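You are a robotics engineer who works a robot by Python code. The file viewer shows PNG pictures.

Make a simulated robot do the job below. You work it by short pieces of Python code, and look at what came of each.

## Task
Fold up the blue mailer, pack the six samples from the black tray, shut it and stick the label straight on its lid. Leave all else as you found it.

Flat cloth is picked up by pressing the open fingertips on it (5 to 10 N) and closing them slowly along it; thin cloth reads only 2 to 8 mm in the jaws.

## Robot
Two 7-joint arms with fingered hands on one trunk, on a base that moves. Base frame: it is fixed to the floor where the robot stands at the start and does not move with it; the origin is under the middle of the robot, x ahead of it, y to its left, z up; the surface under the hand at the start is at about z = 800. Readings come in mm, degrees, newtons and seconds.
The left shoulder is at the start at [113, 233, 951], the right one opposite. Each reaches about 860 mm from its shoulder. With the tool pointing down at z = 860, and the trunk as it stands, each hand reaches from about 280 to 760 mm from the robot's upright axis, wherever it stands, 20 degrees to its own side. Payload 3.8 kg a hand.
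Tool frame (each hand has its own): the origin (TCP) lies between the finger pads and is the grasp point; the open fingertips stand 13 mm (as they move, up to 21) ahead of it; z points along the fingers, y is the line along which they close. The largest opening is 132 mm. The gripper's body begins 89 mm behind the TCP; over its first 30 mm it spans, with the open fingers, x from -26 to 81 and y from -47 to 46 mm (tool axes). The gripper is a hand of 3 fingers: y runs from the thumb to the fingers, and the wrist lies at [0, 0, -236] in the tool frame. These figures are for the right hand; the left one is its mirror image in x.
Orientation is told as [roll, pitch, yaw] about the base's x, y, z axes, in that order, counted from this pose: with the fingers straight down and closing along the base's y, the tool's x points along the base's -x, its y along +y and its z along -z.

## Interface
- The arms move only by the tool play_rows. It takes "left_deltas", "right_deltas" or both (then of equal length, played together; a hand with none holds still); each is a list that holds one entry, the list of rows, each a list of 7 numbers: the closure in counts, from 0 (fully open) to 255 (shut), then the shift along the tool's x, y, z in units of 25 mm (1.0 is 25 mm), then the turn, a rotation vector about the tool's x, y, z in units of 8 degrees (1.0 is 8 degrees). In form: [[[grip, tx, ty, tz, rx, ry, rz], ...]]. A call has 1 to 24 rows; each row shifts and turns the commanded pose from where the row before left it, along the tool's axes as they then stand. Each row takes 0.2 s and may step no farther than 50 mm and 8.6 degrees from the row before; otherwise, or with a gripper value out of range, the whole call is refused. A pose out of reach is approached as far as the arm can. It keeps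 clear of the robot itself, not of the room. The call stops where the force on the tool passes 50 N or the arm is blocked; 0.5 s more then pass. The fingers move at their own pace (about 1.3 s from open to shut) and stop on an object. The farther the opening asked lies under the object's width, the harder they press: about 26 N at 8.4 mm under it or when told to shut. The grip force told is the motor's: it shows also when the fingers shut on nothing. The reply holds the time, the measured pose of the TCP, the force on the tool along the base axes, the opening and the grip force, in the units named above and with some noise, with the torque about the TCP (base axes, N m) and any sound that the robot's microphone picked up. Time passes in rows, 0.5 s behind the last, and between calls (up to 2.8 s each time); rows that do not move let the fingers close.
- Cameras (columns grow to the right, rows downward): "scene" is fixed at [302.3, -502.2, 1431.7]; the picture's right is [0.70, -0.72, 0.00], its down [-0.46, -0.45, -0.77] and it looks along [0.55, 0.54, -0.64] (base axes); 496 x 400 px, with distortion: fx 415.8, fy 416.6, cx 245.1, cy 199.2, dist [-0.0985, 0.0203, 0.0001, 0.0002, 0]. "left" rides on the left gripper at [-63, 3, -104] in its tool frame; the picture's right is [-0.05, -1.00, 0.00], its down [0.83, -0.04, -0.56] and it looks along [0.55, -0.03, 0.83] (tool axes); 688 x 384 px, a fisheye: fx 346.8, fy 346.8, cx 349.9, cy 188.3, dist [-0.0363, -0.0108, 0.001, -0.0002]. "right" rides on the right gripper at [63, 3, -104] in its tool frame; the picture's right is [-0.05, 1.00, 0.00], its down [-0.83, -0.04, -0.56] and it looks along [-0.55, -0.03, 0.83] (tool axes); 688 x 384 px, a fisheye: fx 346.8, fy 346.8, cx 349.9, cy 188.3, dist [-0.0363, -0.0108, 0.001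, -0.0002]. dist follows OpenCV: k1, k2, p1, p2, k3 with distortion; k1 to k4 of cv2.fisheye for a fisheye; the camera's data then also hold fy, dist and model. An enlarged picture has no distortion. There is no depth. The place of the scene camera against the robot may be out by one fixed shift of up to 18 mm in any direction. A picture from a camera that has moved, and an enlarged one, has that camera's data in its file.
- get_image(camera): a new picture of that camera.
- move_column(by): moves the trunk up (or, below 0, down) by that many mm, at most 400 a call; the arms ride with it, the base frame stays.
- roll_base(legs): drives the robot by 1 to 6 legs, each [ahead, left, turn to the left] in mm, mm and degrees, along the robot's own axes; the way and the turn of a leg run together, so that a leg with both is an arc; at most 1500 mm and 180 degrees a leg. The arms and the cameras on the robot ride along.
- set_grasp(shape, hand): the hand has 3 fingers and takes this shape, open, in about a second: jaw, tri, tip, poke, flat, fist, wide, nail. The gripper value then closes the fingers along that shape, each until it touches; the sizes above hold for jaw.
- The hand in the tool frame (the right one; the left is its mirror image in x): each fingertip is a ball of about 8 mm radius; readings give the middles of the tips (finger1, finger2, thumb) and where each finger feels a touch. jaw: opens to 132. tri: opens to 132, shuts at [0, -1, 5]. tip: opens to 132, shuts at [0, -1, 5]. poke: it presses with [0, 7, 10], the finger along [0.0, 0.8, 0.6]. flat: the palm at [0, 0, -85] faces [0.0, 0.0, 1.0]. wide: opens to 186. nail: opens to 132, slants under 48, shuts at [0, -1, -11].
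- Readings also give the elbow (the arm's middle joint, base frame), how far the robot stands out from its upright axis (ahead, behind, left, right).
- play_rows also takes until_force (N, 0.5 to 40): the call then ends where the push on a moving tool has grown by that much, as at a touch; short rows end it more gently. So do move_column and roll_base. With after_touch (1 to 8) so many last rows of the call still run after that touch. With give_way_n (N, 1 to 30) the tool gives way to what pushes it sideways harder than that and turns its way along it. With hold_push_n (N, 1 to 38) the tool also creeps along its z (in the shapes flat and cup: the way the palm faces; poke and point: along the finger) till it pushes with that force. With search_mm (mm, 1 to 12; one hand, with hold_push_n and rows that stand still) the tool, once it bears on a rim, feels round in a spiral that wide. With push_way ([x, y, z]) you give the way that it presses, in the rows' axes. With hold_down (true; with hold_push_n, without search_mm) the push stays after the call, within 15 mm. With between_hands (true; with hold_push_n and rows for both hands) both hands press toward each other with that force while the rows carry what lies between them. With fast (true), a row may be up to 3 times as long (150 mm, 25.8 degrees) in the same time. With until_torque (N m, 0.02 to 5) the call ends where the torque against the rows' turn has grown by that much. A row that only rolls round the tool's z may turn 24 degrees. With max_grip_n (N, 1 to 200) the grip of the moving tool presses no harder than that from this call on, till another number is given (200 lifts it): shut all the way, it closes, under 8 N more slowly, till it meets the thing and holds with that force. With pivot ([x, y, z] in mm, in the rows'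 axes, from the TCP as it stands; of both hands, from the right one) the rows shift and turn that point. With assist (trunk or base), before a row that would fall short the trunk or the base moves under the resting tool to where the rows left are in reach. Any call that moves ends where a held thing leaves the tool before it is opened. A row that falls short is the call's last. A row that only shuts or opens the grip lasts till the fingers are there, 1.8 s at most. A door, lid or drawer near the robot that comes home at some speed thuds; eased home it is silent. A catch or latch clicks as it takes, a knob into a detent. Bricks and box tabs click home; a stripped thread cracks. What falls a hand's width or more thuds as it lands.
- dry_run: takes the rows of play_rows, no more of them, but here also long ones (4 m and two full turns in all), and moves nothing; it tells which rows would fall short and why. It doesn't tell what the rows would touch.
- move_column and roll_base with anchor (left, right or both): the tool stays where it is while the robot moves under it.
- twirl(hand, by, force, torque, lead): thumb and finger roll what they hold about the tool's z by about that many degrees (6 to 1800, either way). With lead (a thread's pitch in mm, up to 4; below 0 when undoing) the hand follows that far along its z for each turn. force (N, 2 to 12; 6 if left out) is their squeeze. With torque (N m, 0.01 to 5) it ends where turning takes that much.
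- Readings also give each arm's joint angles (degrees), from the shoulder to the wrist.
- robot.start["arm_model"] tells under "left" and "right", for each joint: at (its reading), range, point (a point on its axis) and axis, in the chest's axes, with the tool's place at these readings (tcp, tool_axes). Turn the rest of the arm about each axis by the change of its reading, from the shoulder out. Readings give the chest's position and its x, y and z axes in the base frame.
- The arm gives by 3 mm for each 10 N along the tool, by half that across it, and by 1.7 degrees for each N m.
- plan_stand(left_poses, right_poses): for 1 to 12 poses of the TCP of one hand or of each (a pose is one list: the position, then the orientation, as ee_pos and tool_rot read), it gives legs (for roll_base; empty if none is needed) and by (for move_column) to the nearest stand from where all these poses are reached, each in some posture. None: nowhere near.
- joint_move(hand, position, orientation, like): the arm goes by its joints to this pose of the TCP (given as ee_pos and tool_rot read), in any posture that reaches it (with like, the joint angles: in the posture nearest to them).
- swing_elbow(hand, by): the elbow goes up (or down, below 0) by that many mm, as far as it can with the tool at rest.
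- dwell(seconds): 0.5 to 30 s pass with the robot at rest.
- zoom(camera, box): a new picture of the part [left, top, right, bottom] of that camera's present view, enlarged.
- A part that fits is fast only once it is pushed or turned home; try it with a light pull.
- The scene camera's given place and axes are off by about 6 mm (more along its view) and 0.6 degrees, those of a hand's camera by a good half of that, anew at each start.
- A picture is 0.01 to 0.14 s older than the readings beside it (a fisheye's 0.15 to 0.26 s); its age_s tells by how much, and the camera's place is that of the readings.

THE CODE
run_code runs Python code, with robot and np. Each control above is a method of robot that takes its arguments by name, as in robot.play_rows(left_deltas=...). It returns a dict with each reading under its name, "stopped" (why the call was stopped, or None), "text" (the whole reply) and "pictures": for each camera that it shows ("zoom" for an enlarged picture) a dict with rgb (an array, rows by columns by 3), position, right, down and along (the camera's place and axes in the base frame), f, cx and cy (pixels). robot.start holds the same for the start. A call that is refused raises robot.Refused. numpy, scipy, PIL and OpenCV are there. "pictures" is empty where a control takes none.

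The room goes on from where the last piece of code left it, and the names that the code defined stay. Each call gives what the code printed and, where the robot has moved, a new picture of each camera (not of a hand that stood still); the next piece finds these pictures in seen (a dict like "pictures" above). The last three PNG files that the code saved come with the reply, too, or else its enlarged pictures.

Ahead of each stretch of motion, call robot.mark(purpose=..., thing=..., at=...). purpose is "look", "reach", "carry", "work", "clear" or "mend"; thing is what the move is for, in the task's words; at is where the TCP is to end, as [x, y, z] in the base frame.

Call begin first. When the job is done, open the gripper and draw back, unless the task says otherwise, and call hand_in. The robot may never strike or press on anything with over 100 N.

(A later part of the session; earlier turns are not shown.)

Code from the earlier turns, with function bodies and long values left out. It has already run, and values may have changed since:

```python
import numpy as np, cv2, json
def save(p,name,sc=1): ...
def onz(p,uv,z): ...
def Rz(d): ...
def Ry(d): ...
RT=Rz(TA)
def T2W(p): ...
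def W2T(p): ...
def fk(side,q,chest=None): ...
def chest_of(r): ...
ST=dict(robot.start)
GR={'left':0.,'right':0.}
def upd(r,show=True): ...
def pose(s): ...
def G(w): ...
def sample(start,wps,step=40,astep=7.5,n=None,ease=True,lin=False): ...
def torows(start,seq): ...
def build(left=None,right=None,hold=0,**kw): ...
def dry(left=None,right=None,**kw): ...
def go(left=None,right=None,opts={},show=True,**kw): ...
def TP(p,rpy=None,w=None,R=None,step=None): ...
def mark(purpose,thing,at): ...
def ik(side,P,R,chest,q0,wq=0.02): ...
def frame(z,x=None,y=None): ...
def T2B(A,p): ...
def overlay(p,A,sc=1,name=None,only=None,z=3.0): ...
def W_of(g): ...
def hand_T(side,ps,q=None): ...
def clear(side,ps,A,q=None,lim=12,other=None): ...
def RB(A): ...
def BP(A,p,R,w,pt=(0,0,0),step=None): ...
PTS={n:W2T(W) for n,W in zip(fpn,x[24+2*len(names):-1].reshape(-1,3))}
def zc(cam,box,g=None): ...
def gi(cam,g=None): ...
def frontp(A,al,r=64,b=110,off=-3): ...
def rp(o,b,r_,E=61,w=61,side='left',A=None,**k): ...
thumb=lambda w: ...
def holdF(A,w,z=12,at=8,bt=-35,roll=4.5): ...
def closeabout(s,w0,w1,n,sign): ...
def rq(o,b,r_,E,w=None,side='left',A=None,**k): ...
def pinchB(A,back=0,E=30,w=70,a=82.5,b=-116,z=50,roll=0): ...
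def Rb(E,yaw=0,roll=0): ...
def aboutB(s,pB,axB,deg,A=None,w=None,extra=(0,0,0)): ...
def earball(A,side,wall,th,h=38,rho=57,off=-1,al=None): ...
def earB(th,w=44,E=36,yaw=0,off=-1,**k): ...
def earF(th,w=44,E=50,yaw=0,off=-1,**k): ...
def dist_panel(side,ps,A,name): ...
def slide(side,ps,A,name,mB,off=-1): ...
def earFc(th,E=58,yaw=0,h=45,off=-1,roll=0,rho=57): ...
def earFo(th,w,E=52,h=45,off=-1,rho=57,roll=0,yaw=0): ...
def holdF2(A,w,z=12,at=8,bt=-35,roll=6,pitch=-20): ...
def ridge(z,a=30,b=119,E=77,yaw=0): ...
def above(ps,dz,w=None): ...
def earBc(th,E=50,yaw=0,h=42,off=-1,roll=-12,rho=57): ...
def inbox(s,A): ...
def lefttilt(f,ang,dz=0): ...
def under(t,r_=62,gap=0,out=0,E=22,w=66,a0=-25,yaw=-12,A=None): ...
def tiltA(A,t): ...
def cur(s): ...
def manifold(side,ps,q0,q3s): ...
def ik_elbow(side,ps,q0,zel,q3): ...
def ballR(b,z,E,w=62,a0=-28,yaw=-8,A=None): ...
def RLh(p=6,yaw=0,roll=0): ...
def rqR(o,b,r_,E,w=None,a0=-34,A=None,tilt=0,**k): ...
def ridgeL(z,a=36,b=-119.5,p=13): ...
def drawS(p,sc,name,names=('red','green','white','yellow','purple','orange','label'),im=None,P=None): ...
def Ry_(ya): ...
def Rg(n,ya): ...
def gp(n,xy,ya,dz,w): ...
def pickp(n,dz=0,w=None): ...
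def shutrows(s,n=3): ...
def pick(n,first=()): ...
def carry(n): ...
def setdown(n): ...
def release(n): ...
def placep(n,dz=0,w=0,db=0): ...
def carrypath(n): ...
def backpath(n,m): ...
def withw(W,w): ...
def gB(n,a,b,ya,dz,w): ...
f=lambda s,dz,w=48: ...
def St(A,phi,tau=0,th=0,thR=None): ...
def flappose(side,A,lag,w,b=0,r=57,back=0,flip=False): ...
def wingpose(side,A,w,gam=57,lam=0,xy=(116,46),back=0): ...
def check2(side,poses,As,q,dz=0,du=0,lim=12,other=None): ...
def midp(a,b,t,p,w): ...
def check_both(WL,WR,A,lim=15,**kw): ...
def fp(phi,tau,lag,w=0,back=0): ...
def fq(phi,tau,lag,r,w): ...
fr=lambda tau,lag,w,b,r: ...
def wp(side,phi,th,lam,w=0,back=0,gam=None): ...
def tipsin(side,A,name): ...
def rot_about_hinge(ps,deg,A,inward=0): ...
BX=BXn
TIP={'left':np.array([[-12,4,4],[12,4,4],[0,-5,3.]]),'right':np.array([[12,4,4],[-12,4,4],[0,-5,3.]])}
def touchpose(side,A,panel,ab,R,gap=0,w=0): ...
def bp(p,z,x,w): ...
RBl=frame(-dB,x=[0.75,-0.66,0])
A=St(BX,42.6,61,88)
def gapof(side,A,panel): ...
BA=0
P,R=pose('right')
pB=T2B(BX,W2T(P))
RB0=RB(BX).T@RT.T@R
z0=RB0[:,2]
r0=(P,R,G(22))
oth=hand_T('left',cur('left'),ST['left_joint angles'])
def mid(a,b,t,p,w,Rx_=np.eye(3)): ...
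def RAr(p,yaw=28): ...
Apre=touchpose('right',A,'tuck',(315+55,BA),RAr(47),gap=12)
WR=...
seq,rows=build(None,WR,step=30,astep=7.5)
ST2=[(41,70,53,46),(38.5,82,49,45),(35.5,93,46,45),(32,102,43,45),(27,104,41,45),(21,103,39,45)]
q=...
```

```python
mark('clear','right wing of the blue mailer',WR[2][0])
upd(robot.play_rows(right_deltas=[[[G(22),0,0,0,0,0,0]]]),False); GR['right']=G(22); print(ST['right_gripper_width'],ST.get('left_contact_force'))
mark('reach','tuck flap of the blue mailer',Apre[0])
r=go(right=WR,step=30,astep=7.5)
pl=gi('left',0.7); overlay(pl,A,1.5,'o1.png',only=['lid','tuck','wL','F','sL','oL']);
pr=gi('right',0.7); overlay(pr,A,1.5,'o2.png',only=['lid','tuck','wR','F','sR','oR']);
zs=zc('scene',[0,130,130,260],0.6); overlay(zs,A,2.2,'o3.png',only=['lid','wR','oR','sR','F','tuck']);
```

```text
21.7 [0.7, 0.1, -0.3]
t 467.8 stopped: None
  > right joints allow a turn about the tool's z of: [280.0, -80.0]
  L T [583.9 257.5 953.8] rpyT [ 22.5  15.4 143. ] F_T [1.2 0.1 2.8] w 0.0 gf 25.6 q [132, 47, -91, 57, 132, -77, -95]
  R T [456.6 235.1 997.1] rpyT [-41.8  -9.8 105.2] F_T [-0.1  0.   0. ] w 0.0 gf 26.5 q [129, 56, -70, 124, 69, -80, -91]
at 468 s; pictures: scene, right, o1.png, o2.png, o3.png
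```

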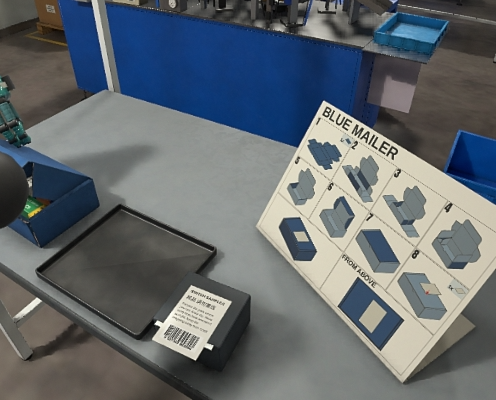

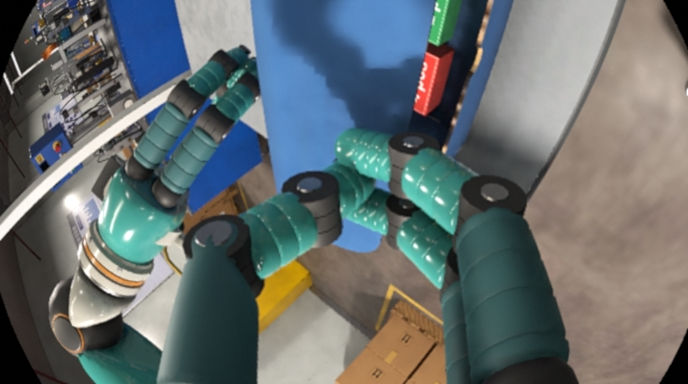

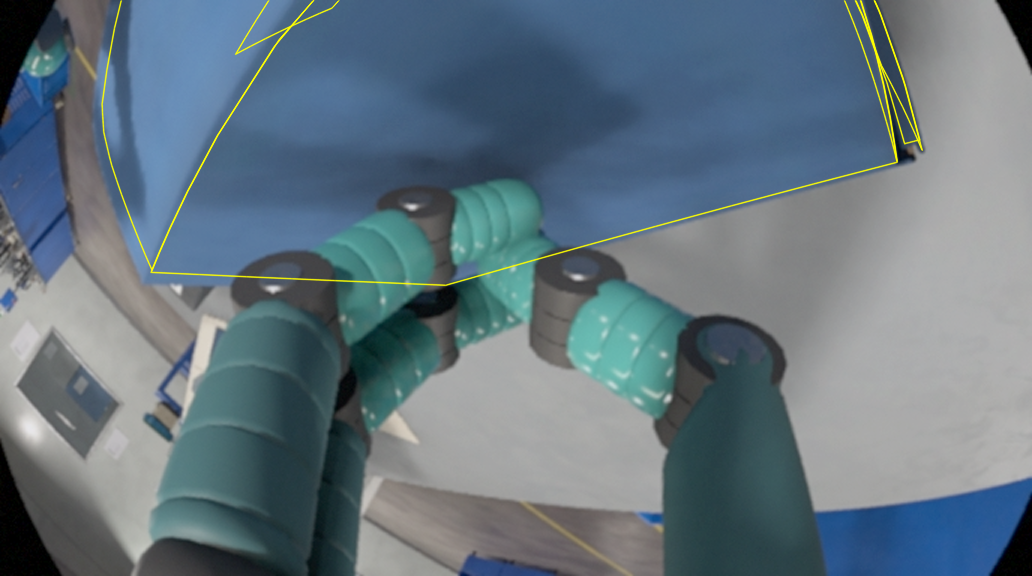

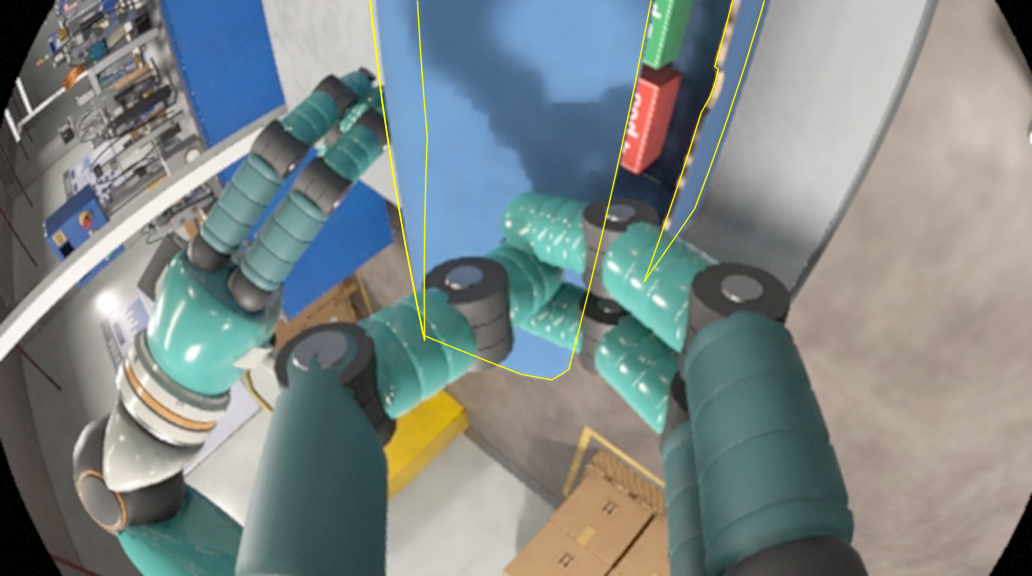

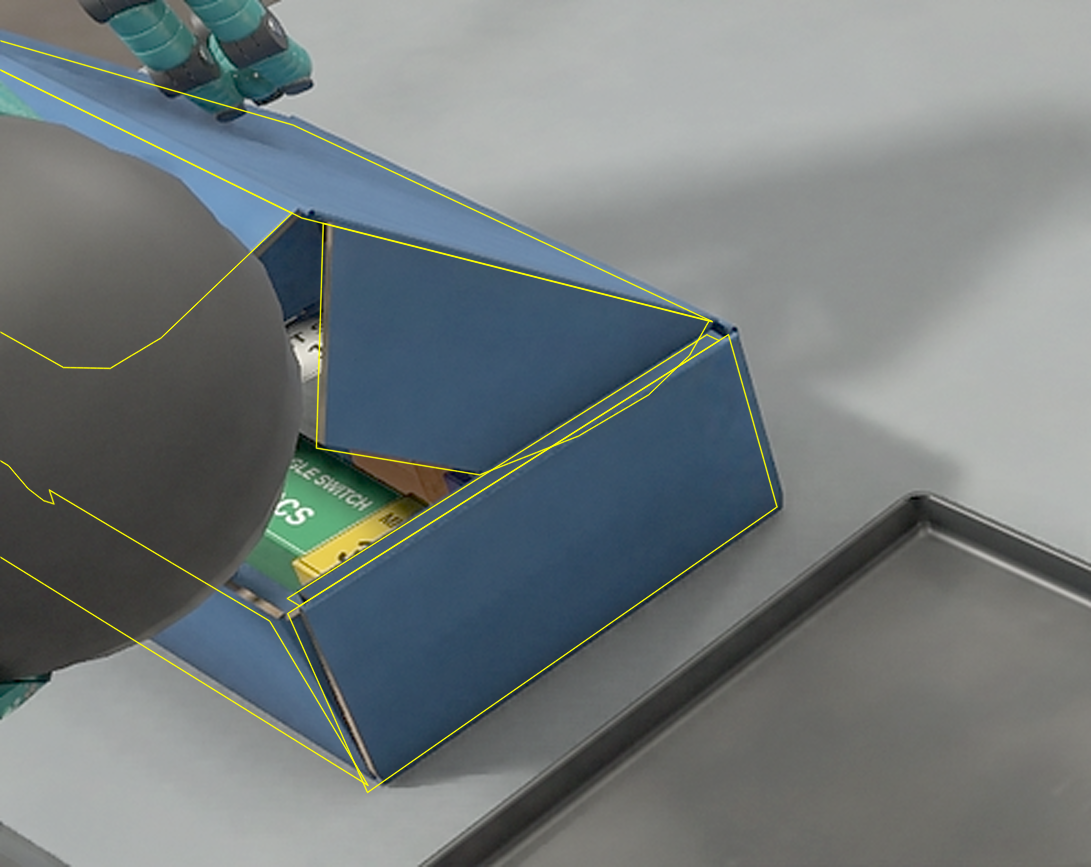

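```python
BX=dict(BX,u=BX['u']+1.5); TIP['right']=np.array(ST['right_fingertips'],float); print(TIP['right'])
def Bp(phi,x=88): return touchpose('left',St(BX,phi),'lid',(156.5+x,25),RBl)
offB=pose('left')[0]-Bp(43)[0]; print(W2T(offB).round(1))
def Bq(phi,x=88): p=Bp(phi,x); return (p[0]+offB,p[1],255)
def Aq(phi,tau,r_,p,gap=0): return touchpose('right',St(BX,phi,tau,88),'tuck',(315+r_,BA),RAr(p),gap=gap)
S3=[(42.5,62,55,47),(41,71,53,46),(38.5,82,49,44),(35.5,93,46,43),(31.5,103,43,41)]
mark('work','tuck flap of the blue mailer',Aq(*S3[-1])[0])
WA=[Aq(*s) for s in S3]; WB=[Bq(s[0]) for s in S3]
def lockstep(WL,WR,k=2):
    out={}
    for s,W in (('left',WL),('right',WR)):
        seq=[]; prev=cur(s)
        for p in W: seq+=sample(prev,[p],n=k,ease=False); prev=p
        out[s+'_deltas']=[torows(cur(s),seq)]; GR[s]=W[-1][2]
    return out
r=upd(robot.play_rows(**lockstep(WB,WA),until_force=14))
A=St(BX,31.5,103,88)
pr=gi('right',0.7); overlay(pr,A,1.5,'o2.png',only=['lid','tuck','wR','F','sR','oR']);
zs=zc('scene',[0,130,130,260],0.6); overlay(zs,A,2.2,'o3.png',only=['lid','wR','oR','sR','F','tuck']);
```

```text
[[ 12.2   2.8   3. ]
 [-11.9   1.    3.8]
 [  0.   -1.    0.8]]
[-3.  -0.7 -1.9]
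t 471.0 stopped: None
  > left joints allow a turn about the tool's z of: [80.0, -280.0]
  > right joints allow a turn about the tool's z of: [320.0, -130.0]
  L T [571.5 259.6 942. ] rpyT [ 22.3  15.1 142.8] F_T [2.7 0.4 0.6] w 0.0 gf 26.1 q [131, 50, -91, 64, 131, -75, -92]
  R T [469.5 234.8 927.3] rpyT [-48.7  -9.7 107.3] F_T [-2.8  1.8  2.2] w 0.0 gf 25.8 q [120, 55, -77, 129, 49, -76, -84]
at 471 s; pictures: scene, right, left, o2.png, o3.png
```

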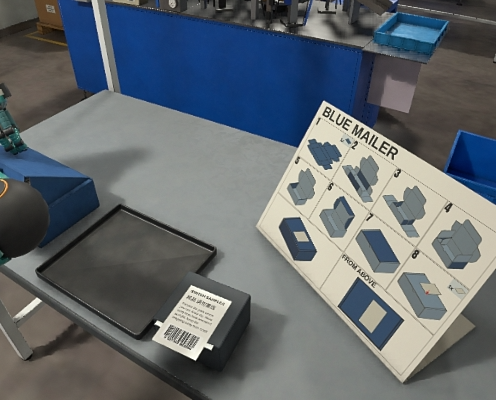

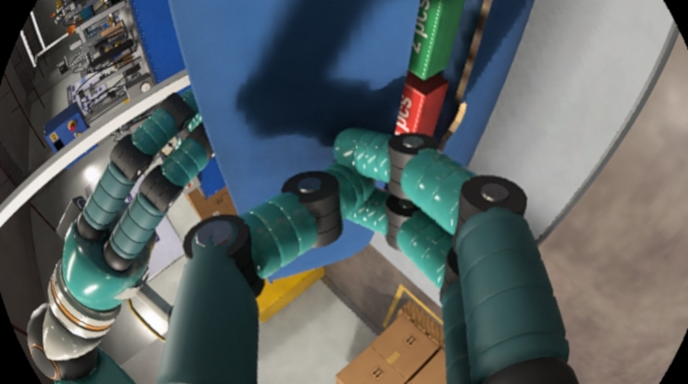

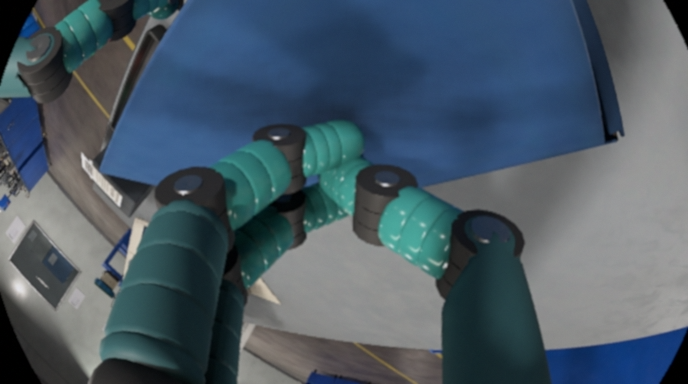

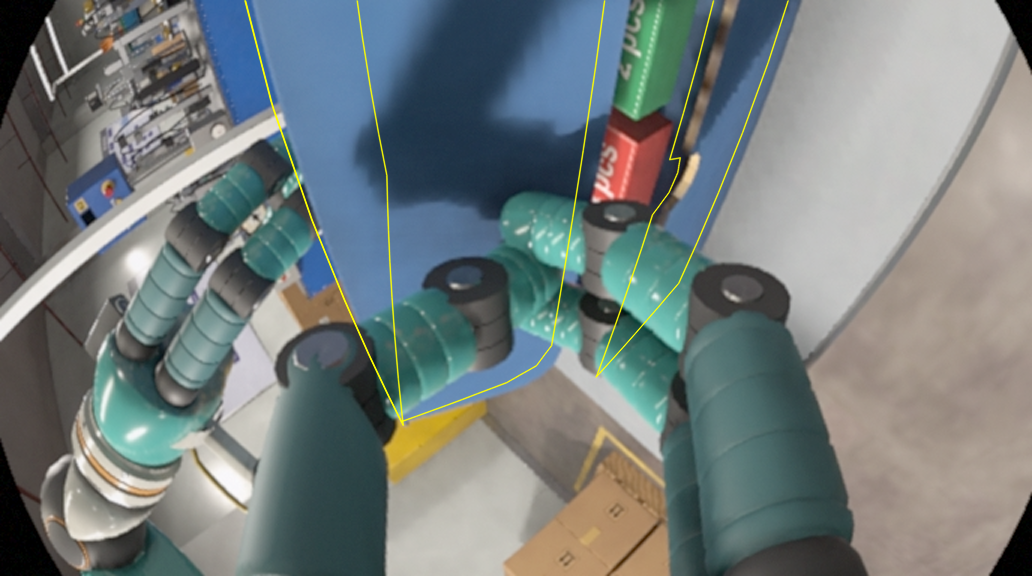

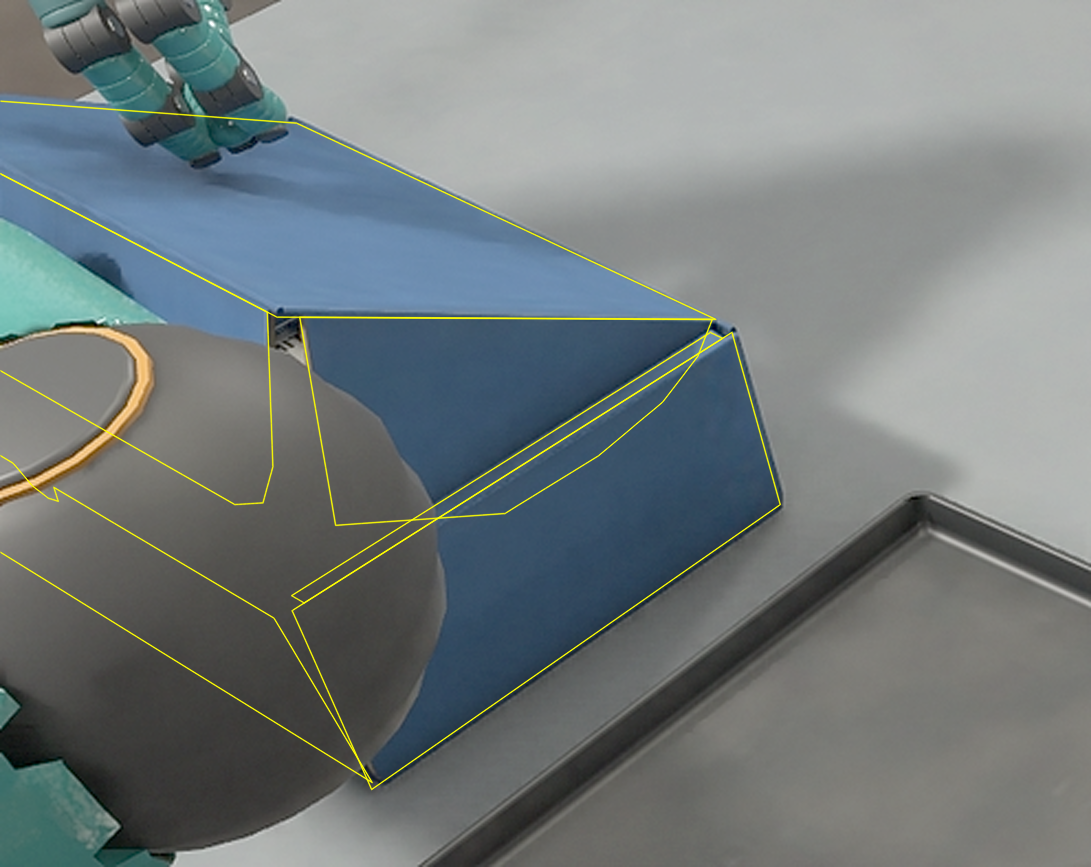

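```python
S4=[(28,105,42,41),(24.5,105,40,41),(21,104,38,41),(18,101,33,41)]
mark('work','tuck flap of the blue mailer',Aq(*S4[-1])[0])
WA=[Aq(*s) for s in S4]; WB=[Bq(s[0]) for s in S4]
print([T2B(BX,W2T(p[0])).round().tolist() for p in WA])
r=upd(robot.play_rows(**lockstep(WB,WA),until_force=14))
A=St(BX,18,101,88)
pr=gi('right',0.7); overlay(pr,A,1.5,'o2.png',only=['lid','tuck','wR','F','sR','oR']);
zs=zc('scene',[0,130,130,260],0.6); overlay(zs,A,2.2,'o3.png',only=['lid','wR','oR','sR','F','tuck']);
```

```text
[[-80.0, -1.0, 118.0], [-81.0, -1.0, 109.0], [-83.0, -1.0, 102.0], [-85.0, -1.0, 99.0]]
t 473.0 stopped: None
  > left joints allow a turn about the tool's z of: [90.0, -280.0]
  > right joints allow a turn about the tool's z of: [340.0, -140.0]
  L T [555.8 257.4 925.4] rpyT [ 22.2  15.6 142.9] F_T [3.6 0.2 3.1] w 0.0 gf 26.5 q [130, 53, -91, 71, 129, -70, -90]
  R T [465.7 235.5 898.5] rpyT [-47.8 -10.1 107.1] F_T [-2.1 -0.4 -0.1] w 0.0 gf 5.0 q [117, 54, -78, 130, 45, -75, -82]
at 473 s; pictures: scene, right, left, o2.png, o3.png
```

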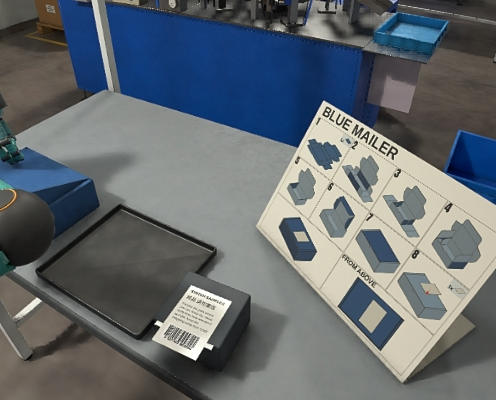

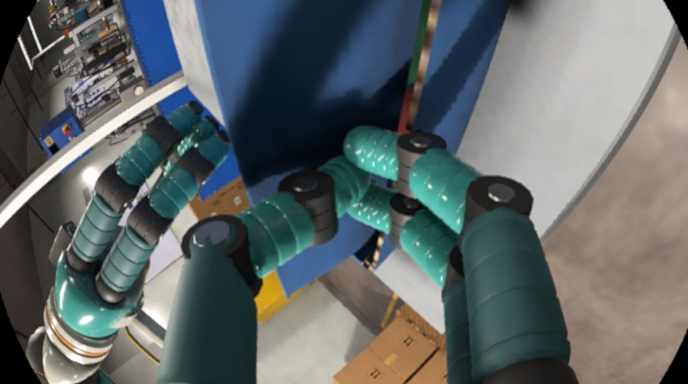

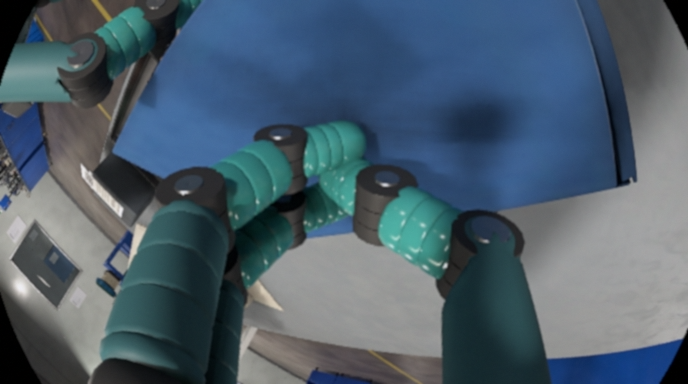

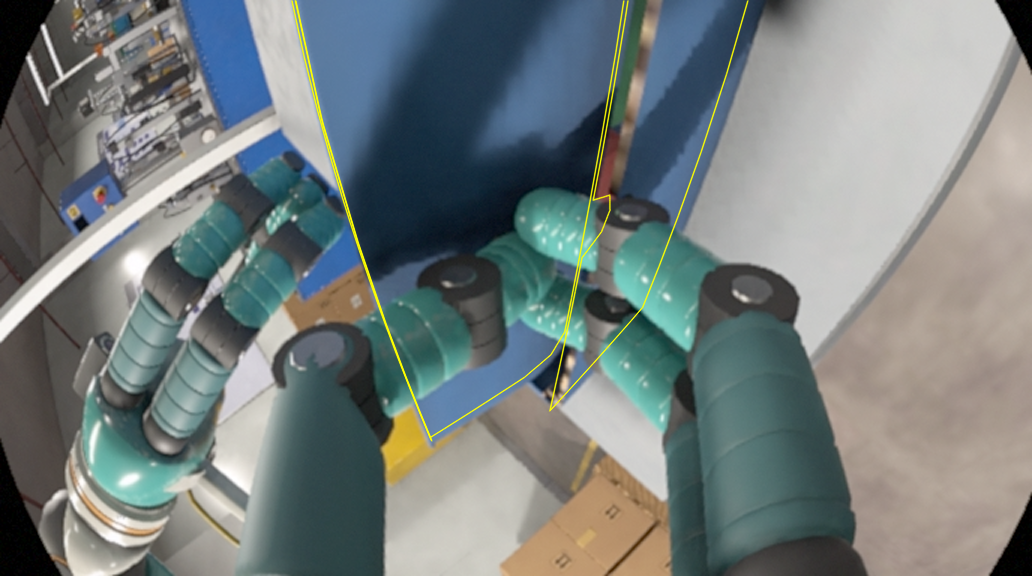

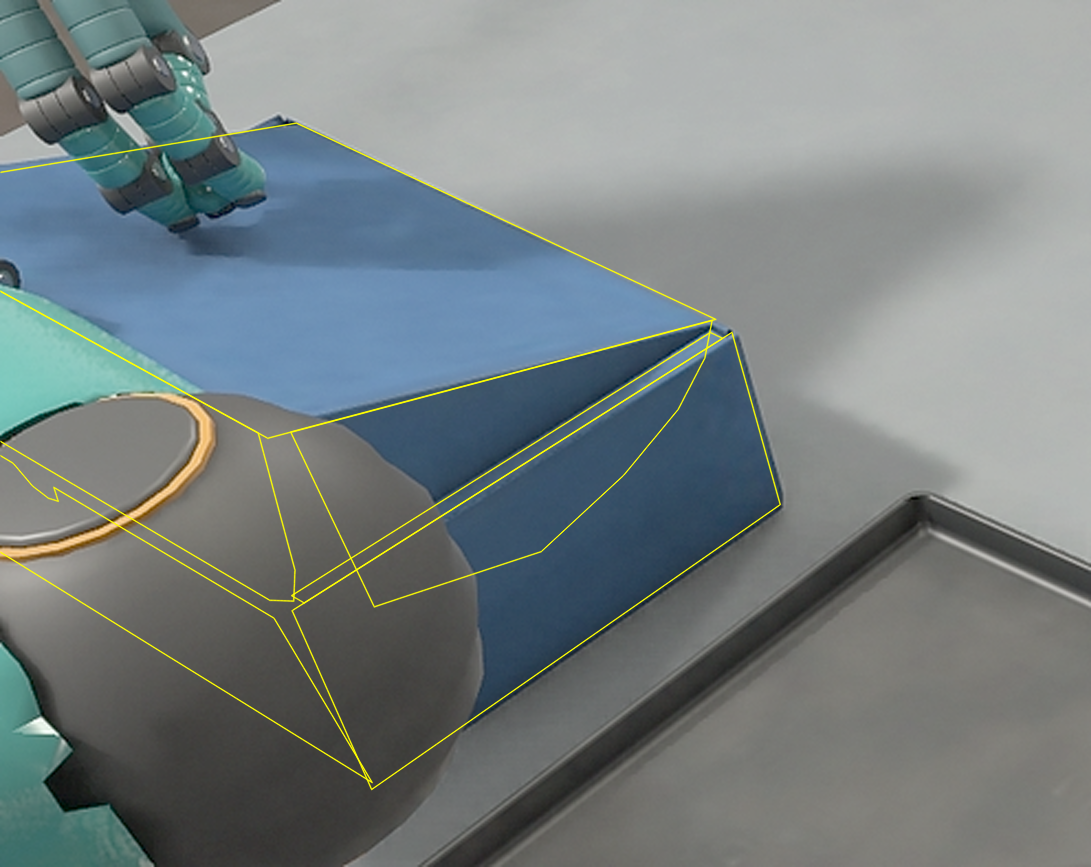

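```python
P,R=pose('right')
WA=[(P+T2W([-10,-3,5]),R,255),(P+T2W([-22,-14,16]),R,255),(P+T2W([-28,-40,32]),R,G(10))]
WB=[Bq(16),Bq(11),Bq(5)]
mark('work','lid of the blue mailer',Bq(0)[0])
r=upd(robot.play_rows(**lockstep(WB,WA)))
r=go(left=[Bq(-8)],step=3,ease=False,opts=dict(until_force=12))
A=St(BX,0,90,88); print(gapof('left',A,'lid'))
pr=gi('right',0.7); overlay(pr,A,1.5,'o2.png',only=['lid','F','sR','oR']);
zs=zc('scene',[0,130,130,260],0.6); save(zs,'o3.png',2.2)
```

```text
t 474.7 stopped: None
  > left joints allow a turn about the tool's z of: [90.0, -280.0]
  > right joints allow a turn about the tool's z of: [290.0, -120.0]
  L T [548.2 260.7 901.6] rpyT [ 22.6  15.1 142.9] F_T [ 0.1 -0.2  4.5] w 0.0 gf 26.0 q [128, 53, -93, 74, 129, -68, -89]
  R T [437.8 194.8 932. ] rpyT [-48.1 -10.  107.3] F_T [-0.2 -0.1 -0.6] w 8.4 gf 0.1 q [119, 63, -75, 139, 50, -76, -82]
t 477.0 stopped: stopped in row 8 (left hand): the force on the tool changed by as much as was asked; the commanded pose now lies on the row's line, as far along as the tool got
  > left joints allow a turn about the tool's z of: [90.0, -280.0]
  > stopped in row 8 (left hand): the force on the tool changed by as much as was asked; the commanded pose now lies on the row's line, as far along as the tool got
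  L T [545.4 259.3 889.1] rpyT [ 22.1  15.  142.5] F_T [-0.7  1.   2.3] w 0.0 gf 26.3 q [127, 53, -92, 75, 127, -66, -89]
  R T [437.7 195.  931.9] rpyT [-47.9 -10.  107.3] F_T [-0.4  0.5 -0.5] w 9.2 gf 0.1 q [119, 63, -75, 139, 50, -76, -82]
(np.float64(-5.2), array([258. ,  31.6]))
at 477 s; pictures: scene, right, left, o2.png, o3.png
```

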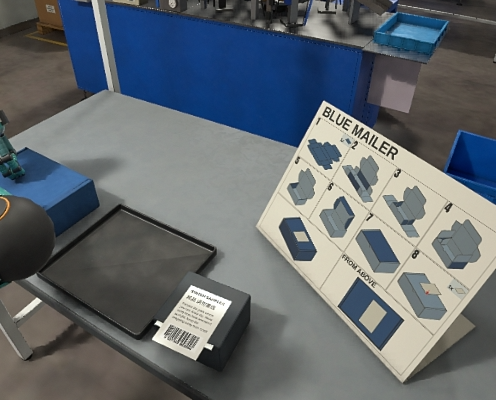

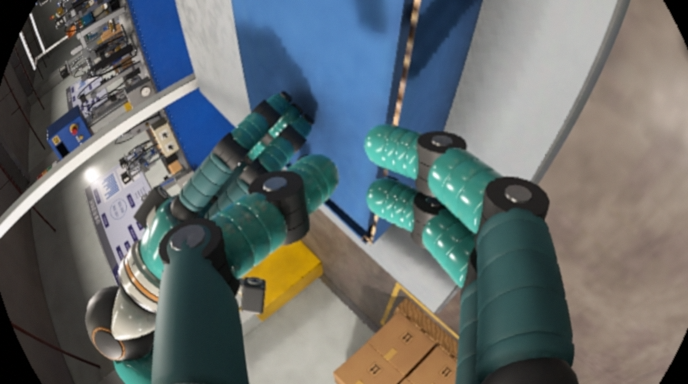

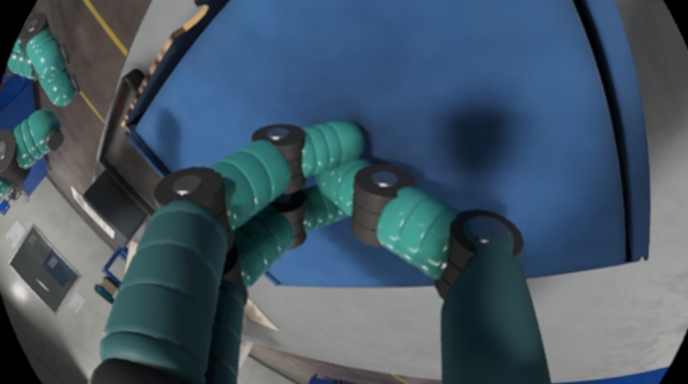

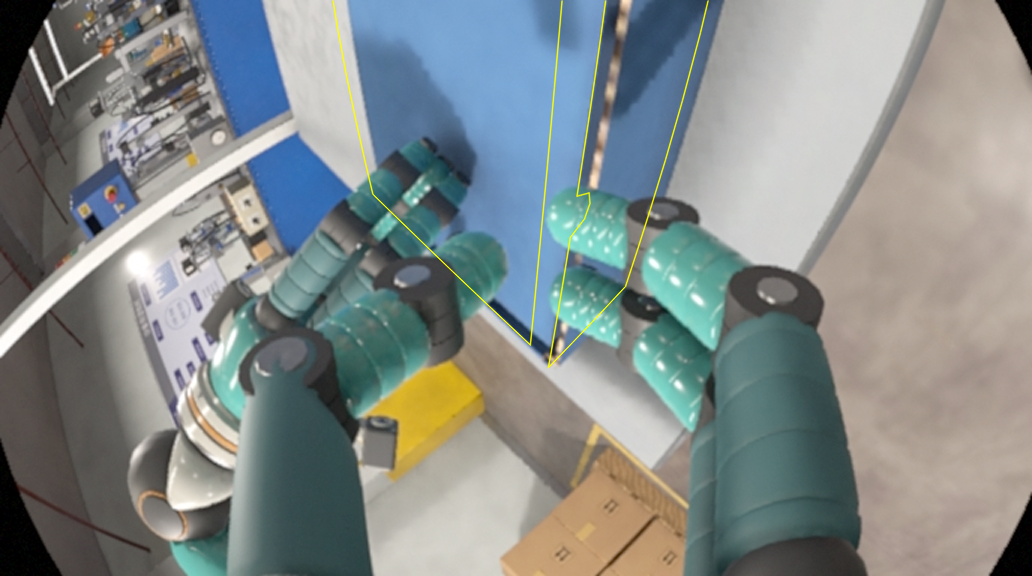

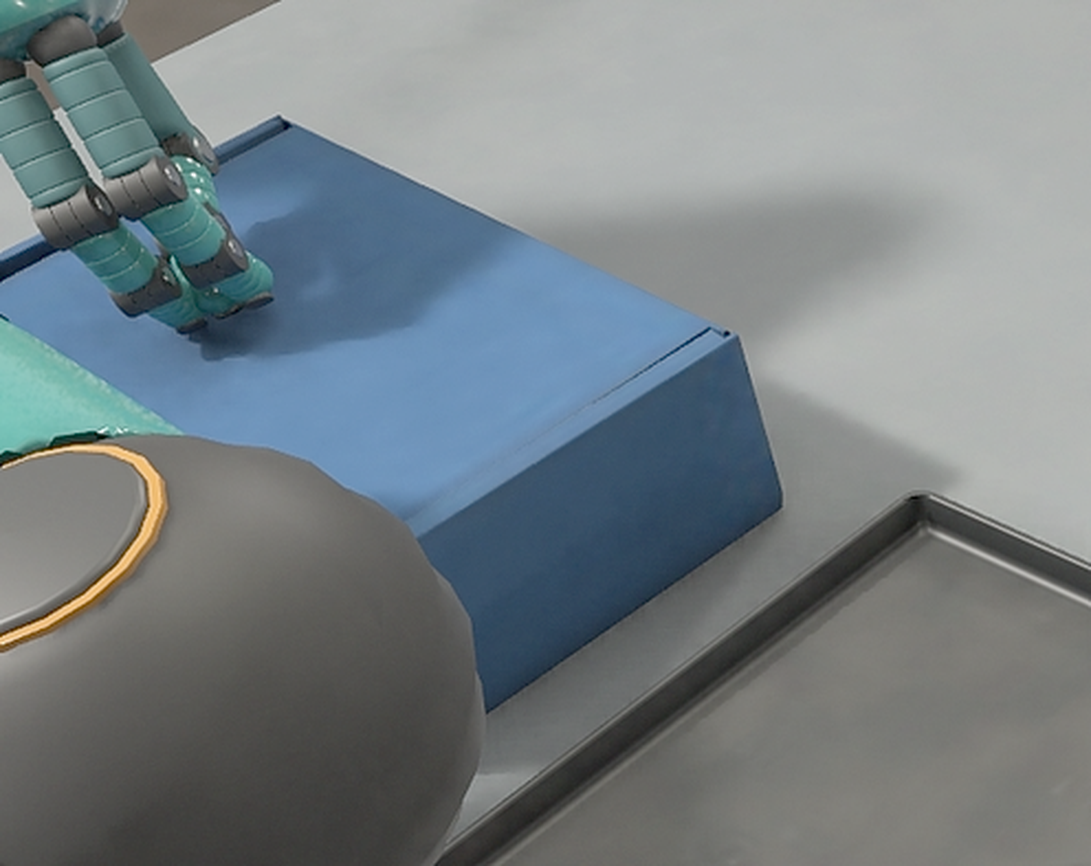

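```python
z1=zc('scene',[140,262,260,378],0.9); save(z1,'z1.png',2.2)
z2=zc('scene',[330,240,480,370],0.9); save(z2,'z2.png',2.2)
print(PTS)
```

```text
{('red', 0): array([424.69034437, -24.82162724, 836.84835742]), ('red', 1): array([481.73568423, -12.61609456, 837.90830566]), ('red', 2): array([491.93419151, -53.83978045, 837.06388816]), ('red', 3): array([433.01595685, -67.15225736, 836.37580647]), ('green', 0): array([ 428.02763838, -106.81572168,  834.45544935]), ('green', 1): array([463.13175516, -91.89272073, 835.86538114]), ('green', 2): array([ 491.26005684, -154.03222815,  834.60431153]), ('green', 3): array([ 455.472186  , -169.2032949 ,  833.43730821]), ('white', 0): array([504.7572954 , -60.22313157, 837.08487575]), ('white', 1): array([519.17790291,  11.95303001, 837.51945289]), ('white', 2): array([554.73631967,   6.61824709, 836.00674996]), ('white', 3): array([541.30930819, -65.18740582, 835.32959359]), ('yellow', 0): array([ 516.96497996, -126.78979959,  836.20744618]), ('yellow', 1): array([521.7374615 , -83.30330109, 836.49105593]), ('yellow', 2): array([581.7166661 , -90.60393715, 837.24200246]), ('yellow', 3): array([ 577.0550549 , -134.2570805 ,  835.97274314]), ('purple', 0): array([ 533.19409194, -175.39791952,  837.60849317]), ('purple', 1): array([ 583.2584004 , -147.37119689,  836.48165282]), ('purple', 2): array([ 600.53358794, -176.8000833 ,  835.47681721]), ('purple', 3): array([ 551.34124681, -204.43850645,  835.36639064]), ('orange', 0): array([596.08468155, -56.40245918, 831.17476649]), ('orange', 1): array([589.18472562,  -3.43990059, 831.72657632]), ('orange', 2): array([6.27214385e+02, 1.89238317e-01, 8.33337288e+02]), ('orange', 3): array([634.17598202, -52.18579895, 831.32395958]), ('label', 0): array([ 401.17042781, -339.25343593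,  876.41584594]), ('label', 1): array([ 394.94287583, -264.41268515,  876.15882817]), ('label', 2): array([ 506.14986496, -254.62426847,  878.65148944]), ('label', 3): array([ 512.12387172, -329.49581963,  878.5136325 ])}
at 477 s; pictures: z1.png, z2.png
```

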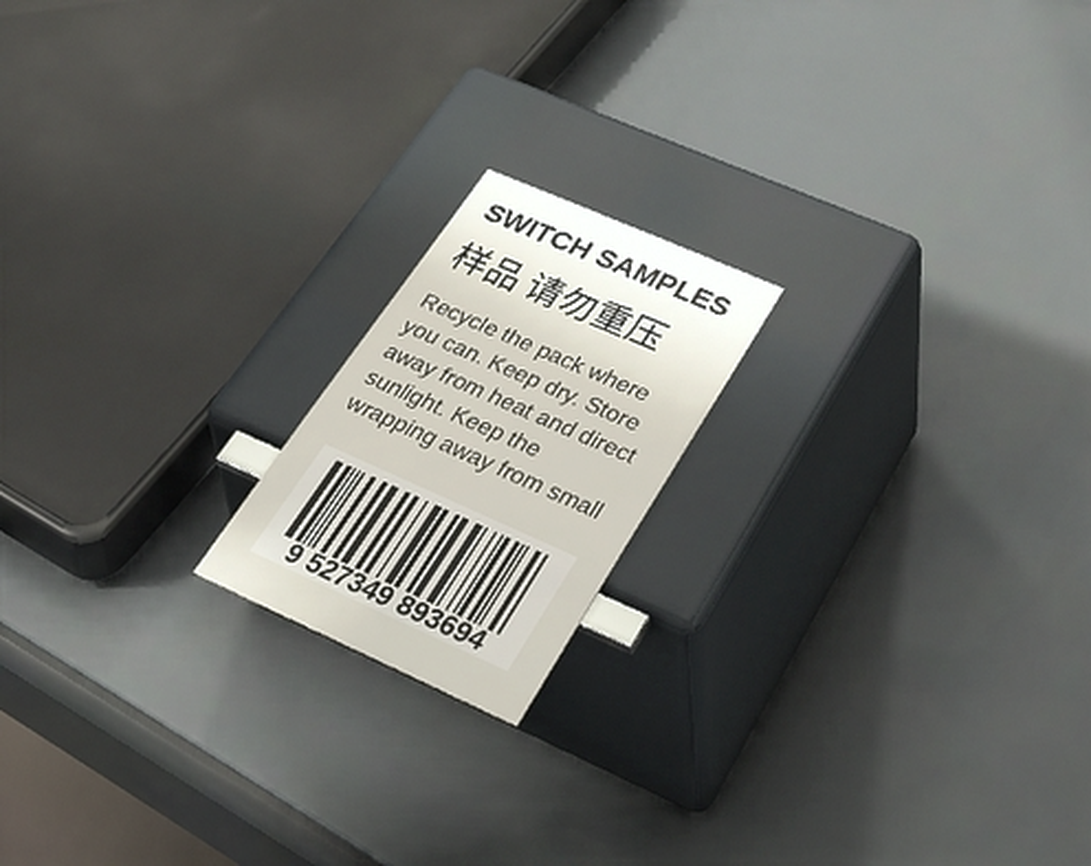

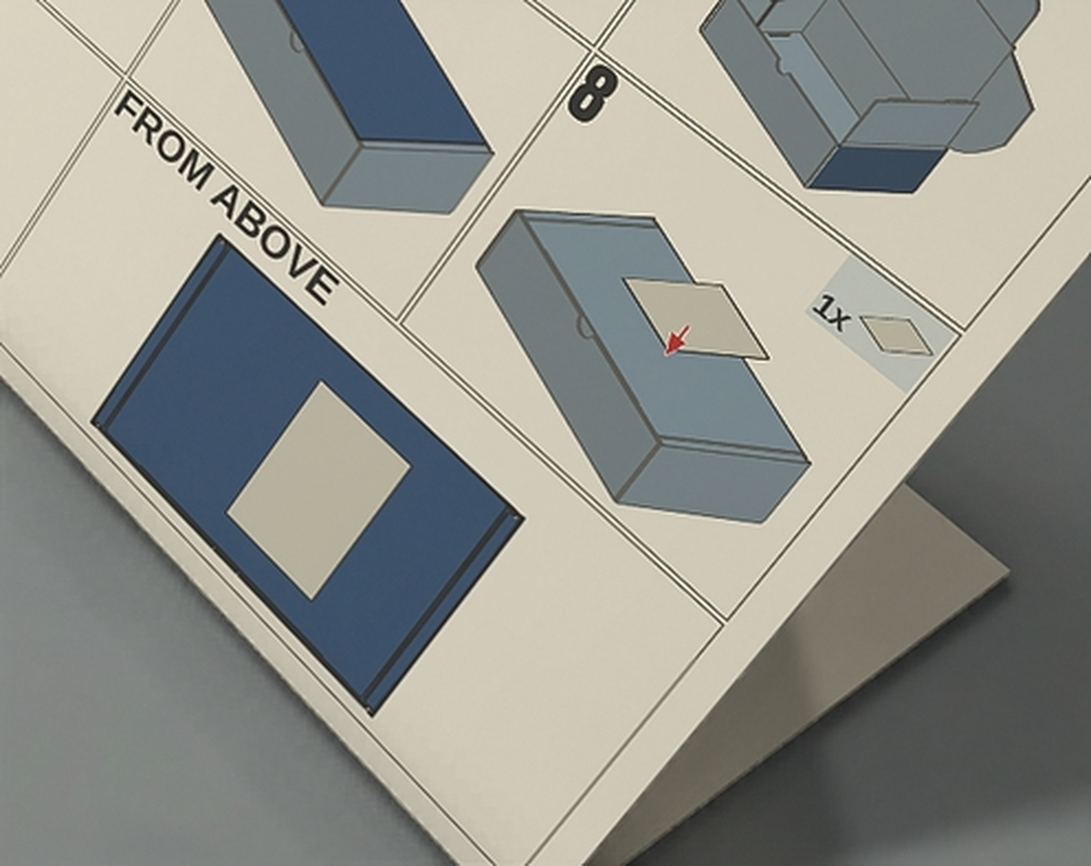

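```python
for nm,qs in (('label',[(193,574),(519,726),(783,288),(489,169)]),('bar',[(218,456),(237,431),(650,617),(632,645)]),('disp',[(210,405),(694,628),(920,243),(472,68)])):
    print(nm,[W2T(onz(z1,np.array(q)/2.2,876.3)).round(1).tolist() for q in qs])
def RLab(yaw,p): return Rz(yaw)@frame([np.cos(np.radians(p)),0,-np.sin(np.radians(p))],x=[0,-1,0])
for dy in (0,12,22):
    print('rel yaw',dy)
    ps=[TP([410,-298,877],R=RLab(5+dy,14),w=10),TP([430,-50,950],R=RLab(5+dy,22),w=10),BP(BX,(-42,0,130),RLab(dy,28),10),BP(BX,(-42,0,100),RLab(dy,28),10),BP(BX,(-80,0,104),RLab(dy,28),10)]
    for p in ps: check2('right',[p],A,[115,70,-72,120,50,-80,-82],lim=0)
    o=robot.dry_run(right_deltas=[torows(cur('right'),[ps[3],ps[4],ps[2],ps[1],ps[0]])]); print(o['text'].split('\n')[0])
```

```text
label [[393.8, -264.5, 876.3], [400.6, -339.5, 876.3], [513.3, -328.9, 876.3], [507.0, -254.4, 876.3]]
bar [[417.4, -251.0, 876.3], [424.1, -250.4, 876.3], [432.6, -348.2, 876.3], [425.7, -348.5, 876.3]]
disp [[426.2, -241.4, 876.3], [435.0, -357.0, 876.3], [539.1, -348.5, 876.3], [529.2, -233.3, 876.3]]
rel yaw 0
0 [-122. -535.   76.]  [69, 129, -96, 123, -80, -44, -1] d 349 []
0 [-111. -287.  149.] IK 19/5 [-66, 107, 89, 144, 23, -49, -89] d 249 []
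0 [-42.  -0. 130.]  [122, 38, -83, 119, 34, -102, -73] d 365 []
0 [-42.  -0. 100.]  [122, 37, -88, 119, 32, -100, -68] d 368 []
0 [-80.   0. 104.]  [120, 35, -85, 124, 32, -109, -67] d 342 []
right hand would fall short: row 4, 5 (row 4: joint 4 at its end (1 is at the shoulder); short by 157.0 mm and 5.0 degrees; another posture of the arm reaches the last pose; with assist the robot looks for a place from which the rows are in reach)
rel yaw 12
0 [-122. -535.   76.]  [51, 127, -84, 113, -100, -52, 18] d 393 []
0 [-111. -287.  149.] IK 13/5 [28, 147, -27, 144, -43, -35, -11] d 249 []
0 [-42.  -0. 130.]  [119, 46, -82, 125, 30, -91, -81] d 339 []
0 [-42.  -0. 100.]  [116, 45, -84, 125, 26, -90, -79] d 341 []
0 [-80.   0. 104.]  [117, 43, -84, 131, 27, -97, -75] d 313 []
right hand would fall short: row 4, 5 (row 4: joint 4 at its end (1 is at the shoulder); short by 181.0 mm and 6.0 degrees; another posture of the arm reaches the last pose; with assist the robot looks for a place from which the rows are in reach)
rel yaw 22
0 [-122. -535.   76.]  [45, 124, -78, 103, -114, -59, 29] d 432 []
0 [-111. -287.  149.]  [36, 141, -35, 144, -54, -30, -11] d 249 []
0 [-42.  -0. 130.]  [116, 53, -80, 128, 29, -79, -88] d 326 []
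0 [-42.  -0. 100.]  [113, 52, -82, 127, 23, -78, -87] d 328 ['F/f+ -0']
0 [-80.   0. 104.]  [114, 50, -83, 134, 24, -86, -83] d 298 []
right hand would fall short: row 4, 5 (row 4: joint 4 at its end (1 is at the shoulder); short by 159.0 mm and 5.0 degrees; another posture of the arm reaches the last pose; with assist the robot looks for a place from which the rows are in reach)
at 477 s; pictures: scene
```

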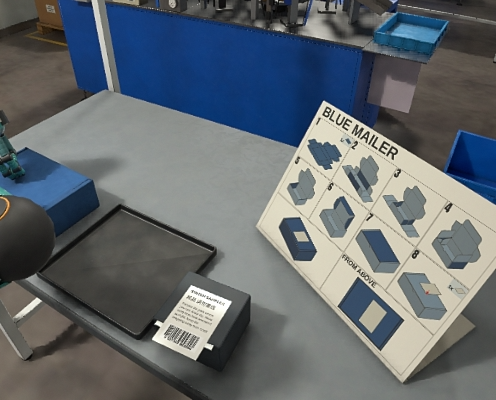

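```python
LE=np.array([397.2,-300.5,876.3]); LY=5.2; ed=np.array([np.cos(np.radians(LY)),np.sin(np.radians(LY)),0])
def labpose(depth,w,p=14,dz=0): R=RLab(LY,p); return TP(LE+ed*depth+[0,0,dz]-R@[0,0,4.],R=R,w=w)
WR=[TP([455,130,965],R=RLab(24,42),w=14),TP([505,20,990],R=RLab(16,42),w=20),TP([500,-110,990],R=RLab(8,38),w=26),TP([425,-225,955],R=RLab(3,27),w=30),TP([366,-285,905],R=RLab(5,17),w=30),labpose(-30,30,dz=2)]
seq,rows=build(None,WR,step=42,astep=7.5)
q=np.array(ST['right_joint angles'],float)
for ps in seq['right']:
    q,e,ea=ik('right',ps[0],ps[1],chest_of(ST),q); pts=fk('right',q,chest_of(ST))[2]@RT
    print(W2T(ps[0]).round(),q.round().astype(int).tolist(),'IK%.0f'%e if e>1 else '','elbow',pts[3].round(),'d %.0f'%np.linalg.norm(pts[5]-pts[1]))
dry(None,WR,step=42);
save(gi('left',0.7),'l.png',1.6)
```

```text
[441. 178. 942.] [120, 67, -74, 139, 54, -74, -88]  elbow [ 298. -197. 1117.] d 273
[451. 143. 960.] [122, 75, -74, 139, 59, -70, -100]  elbow [ 269. -228. 1130.] d 274
[465. 108. 972.] [122, 82, -73, 138, 63, -67, -108]  elbow [ 242. -252. 1136.] d 280
[485.  73. 983.] [122, 87, -73, 134, 66, -65, -113]  elbow [ 220. -269. 1138.] d 296
[502.  37. 989.] [121, 91, -73, 131, 68, -62, -118]  elbow [ 199. -282. 1138.] d 310
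[507.  -0. 990.] [120, 96, -74, 131, 69, -60, -121]  elbow [ 173. -296. 1138.] d 312
[508. -41. 990.] [118, 103, -75, 131, 69, -56, -123]  elbow [ 140. -310. 1138.] d 313
[505. -82. 990.] [117, 109, -76, 131, 69, -51, -126]  elbow [ 106. -319. 1139.] d 314
[ 497. -120.  990.] [115, 115, -78, 131, 69, -46, -129]  elbow [  71. -324. 1140.] d 312
[ 480. -155.  984.] [114, 123, -81, 133, 65, -38, -129]  elbow [  27. -325. 1142.] d 301
[ 456. -188.  972.] [113, 131, -88, 136, 59, -30, -127]  elbow [ -18. -320. 1142.] d 290
[ 431. -218.  959.] [115, 138, -97, 137, 51, -23, -126]  elbow [ -58. -312. 1134.] d 283
[ 405. -244.  943.] [119, 145, -107, 136, 44, -13, -128]  elbow [ -96. -301. 1117.] d 286
[ 377. -268.  922.] [104, 147, -110, 134, -76, -11, -11]  elbow [-102. -286. 1155.] d 296
[ 364. -292.  896.] [99, 143, -117, 129, -96, -26, 4]  elbow [ -83. -293. 1162.] d 323
[ 363. -304.  879.] [100, 140, -123, 125, -98, -33, 4]  elbow [ -69. -302. 1154.] d 340
dry 16 rows: every row is in reach
right fingertips at the last pose, as now bent (base frame): [[429.0, -221.0, 864.0], [422.0, -198.0, 864.0], [430.0, -208.0, 891.0]]
at 477 s; pictures: scene, l.png
```

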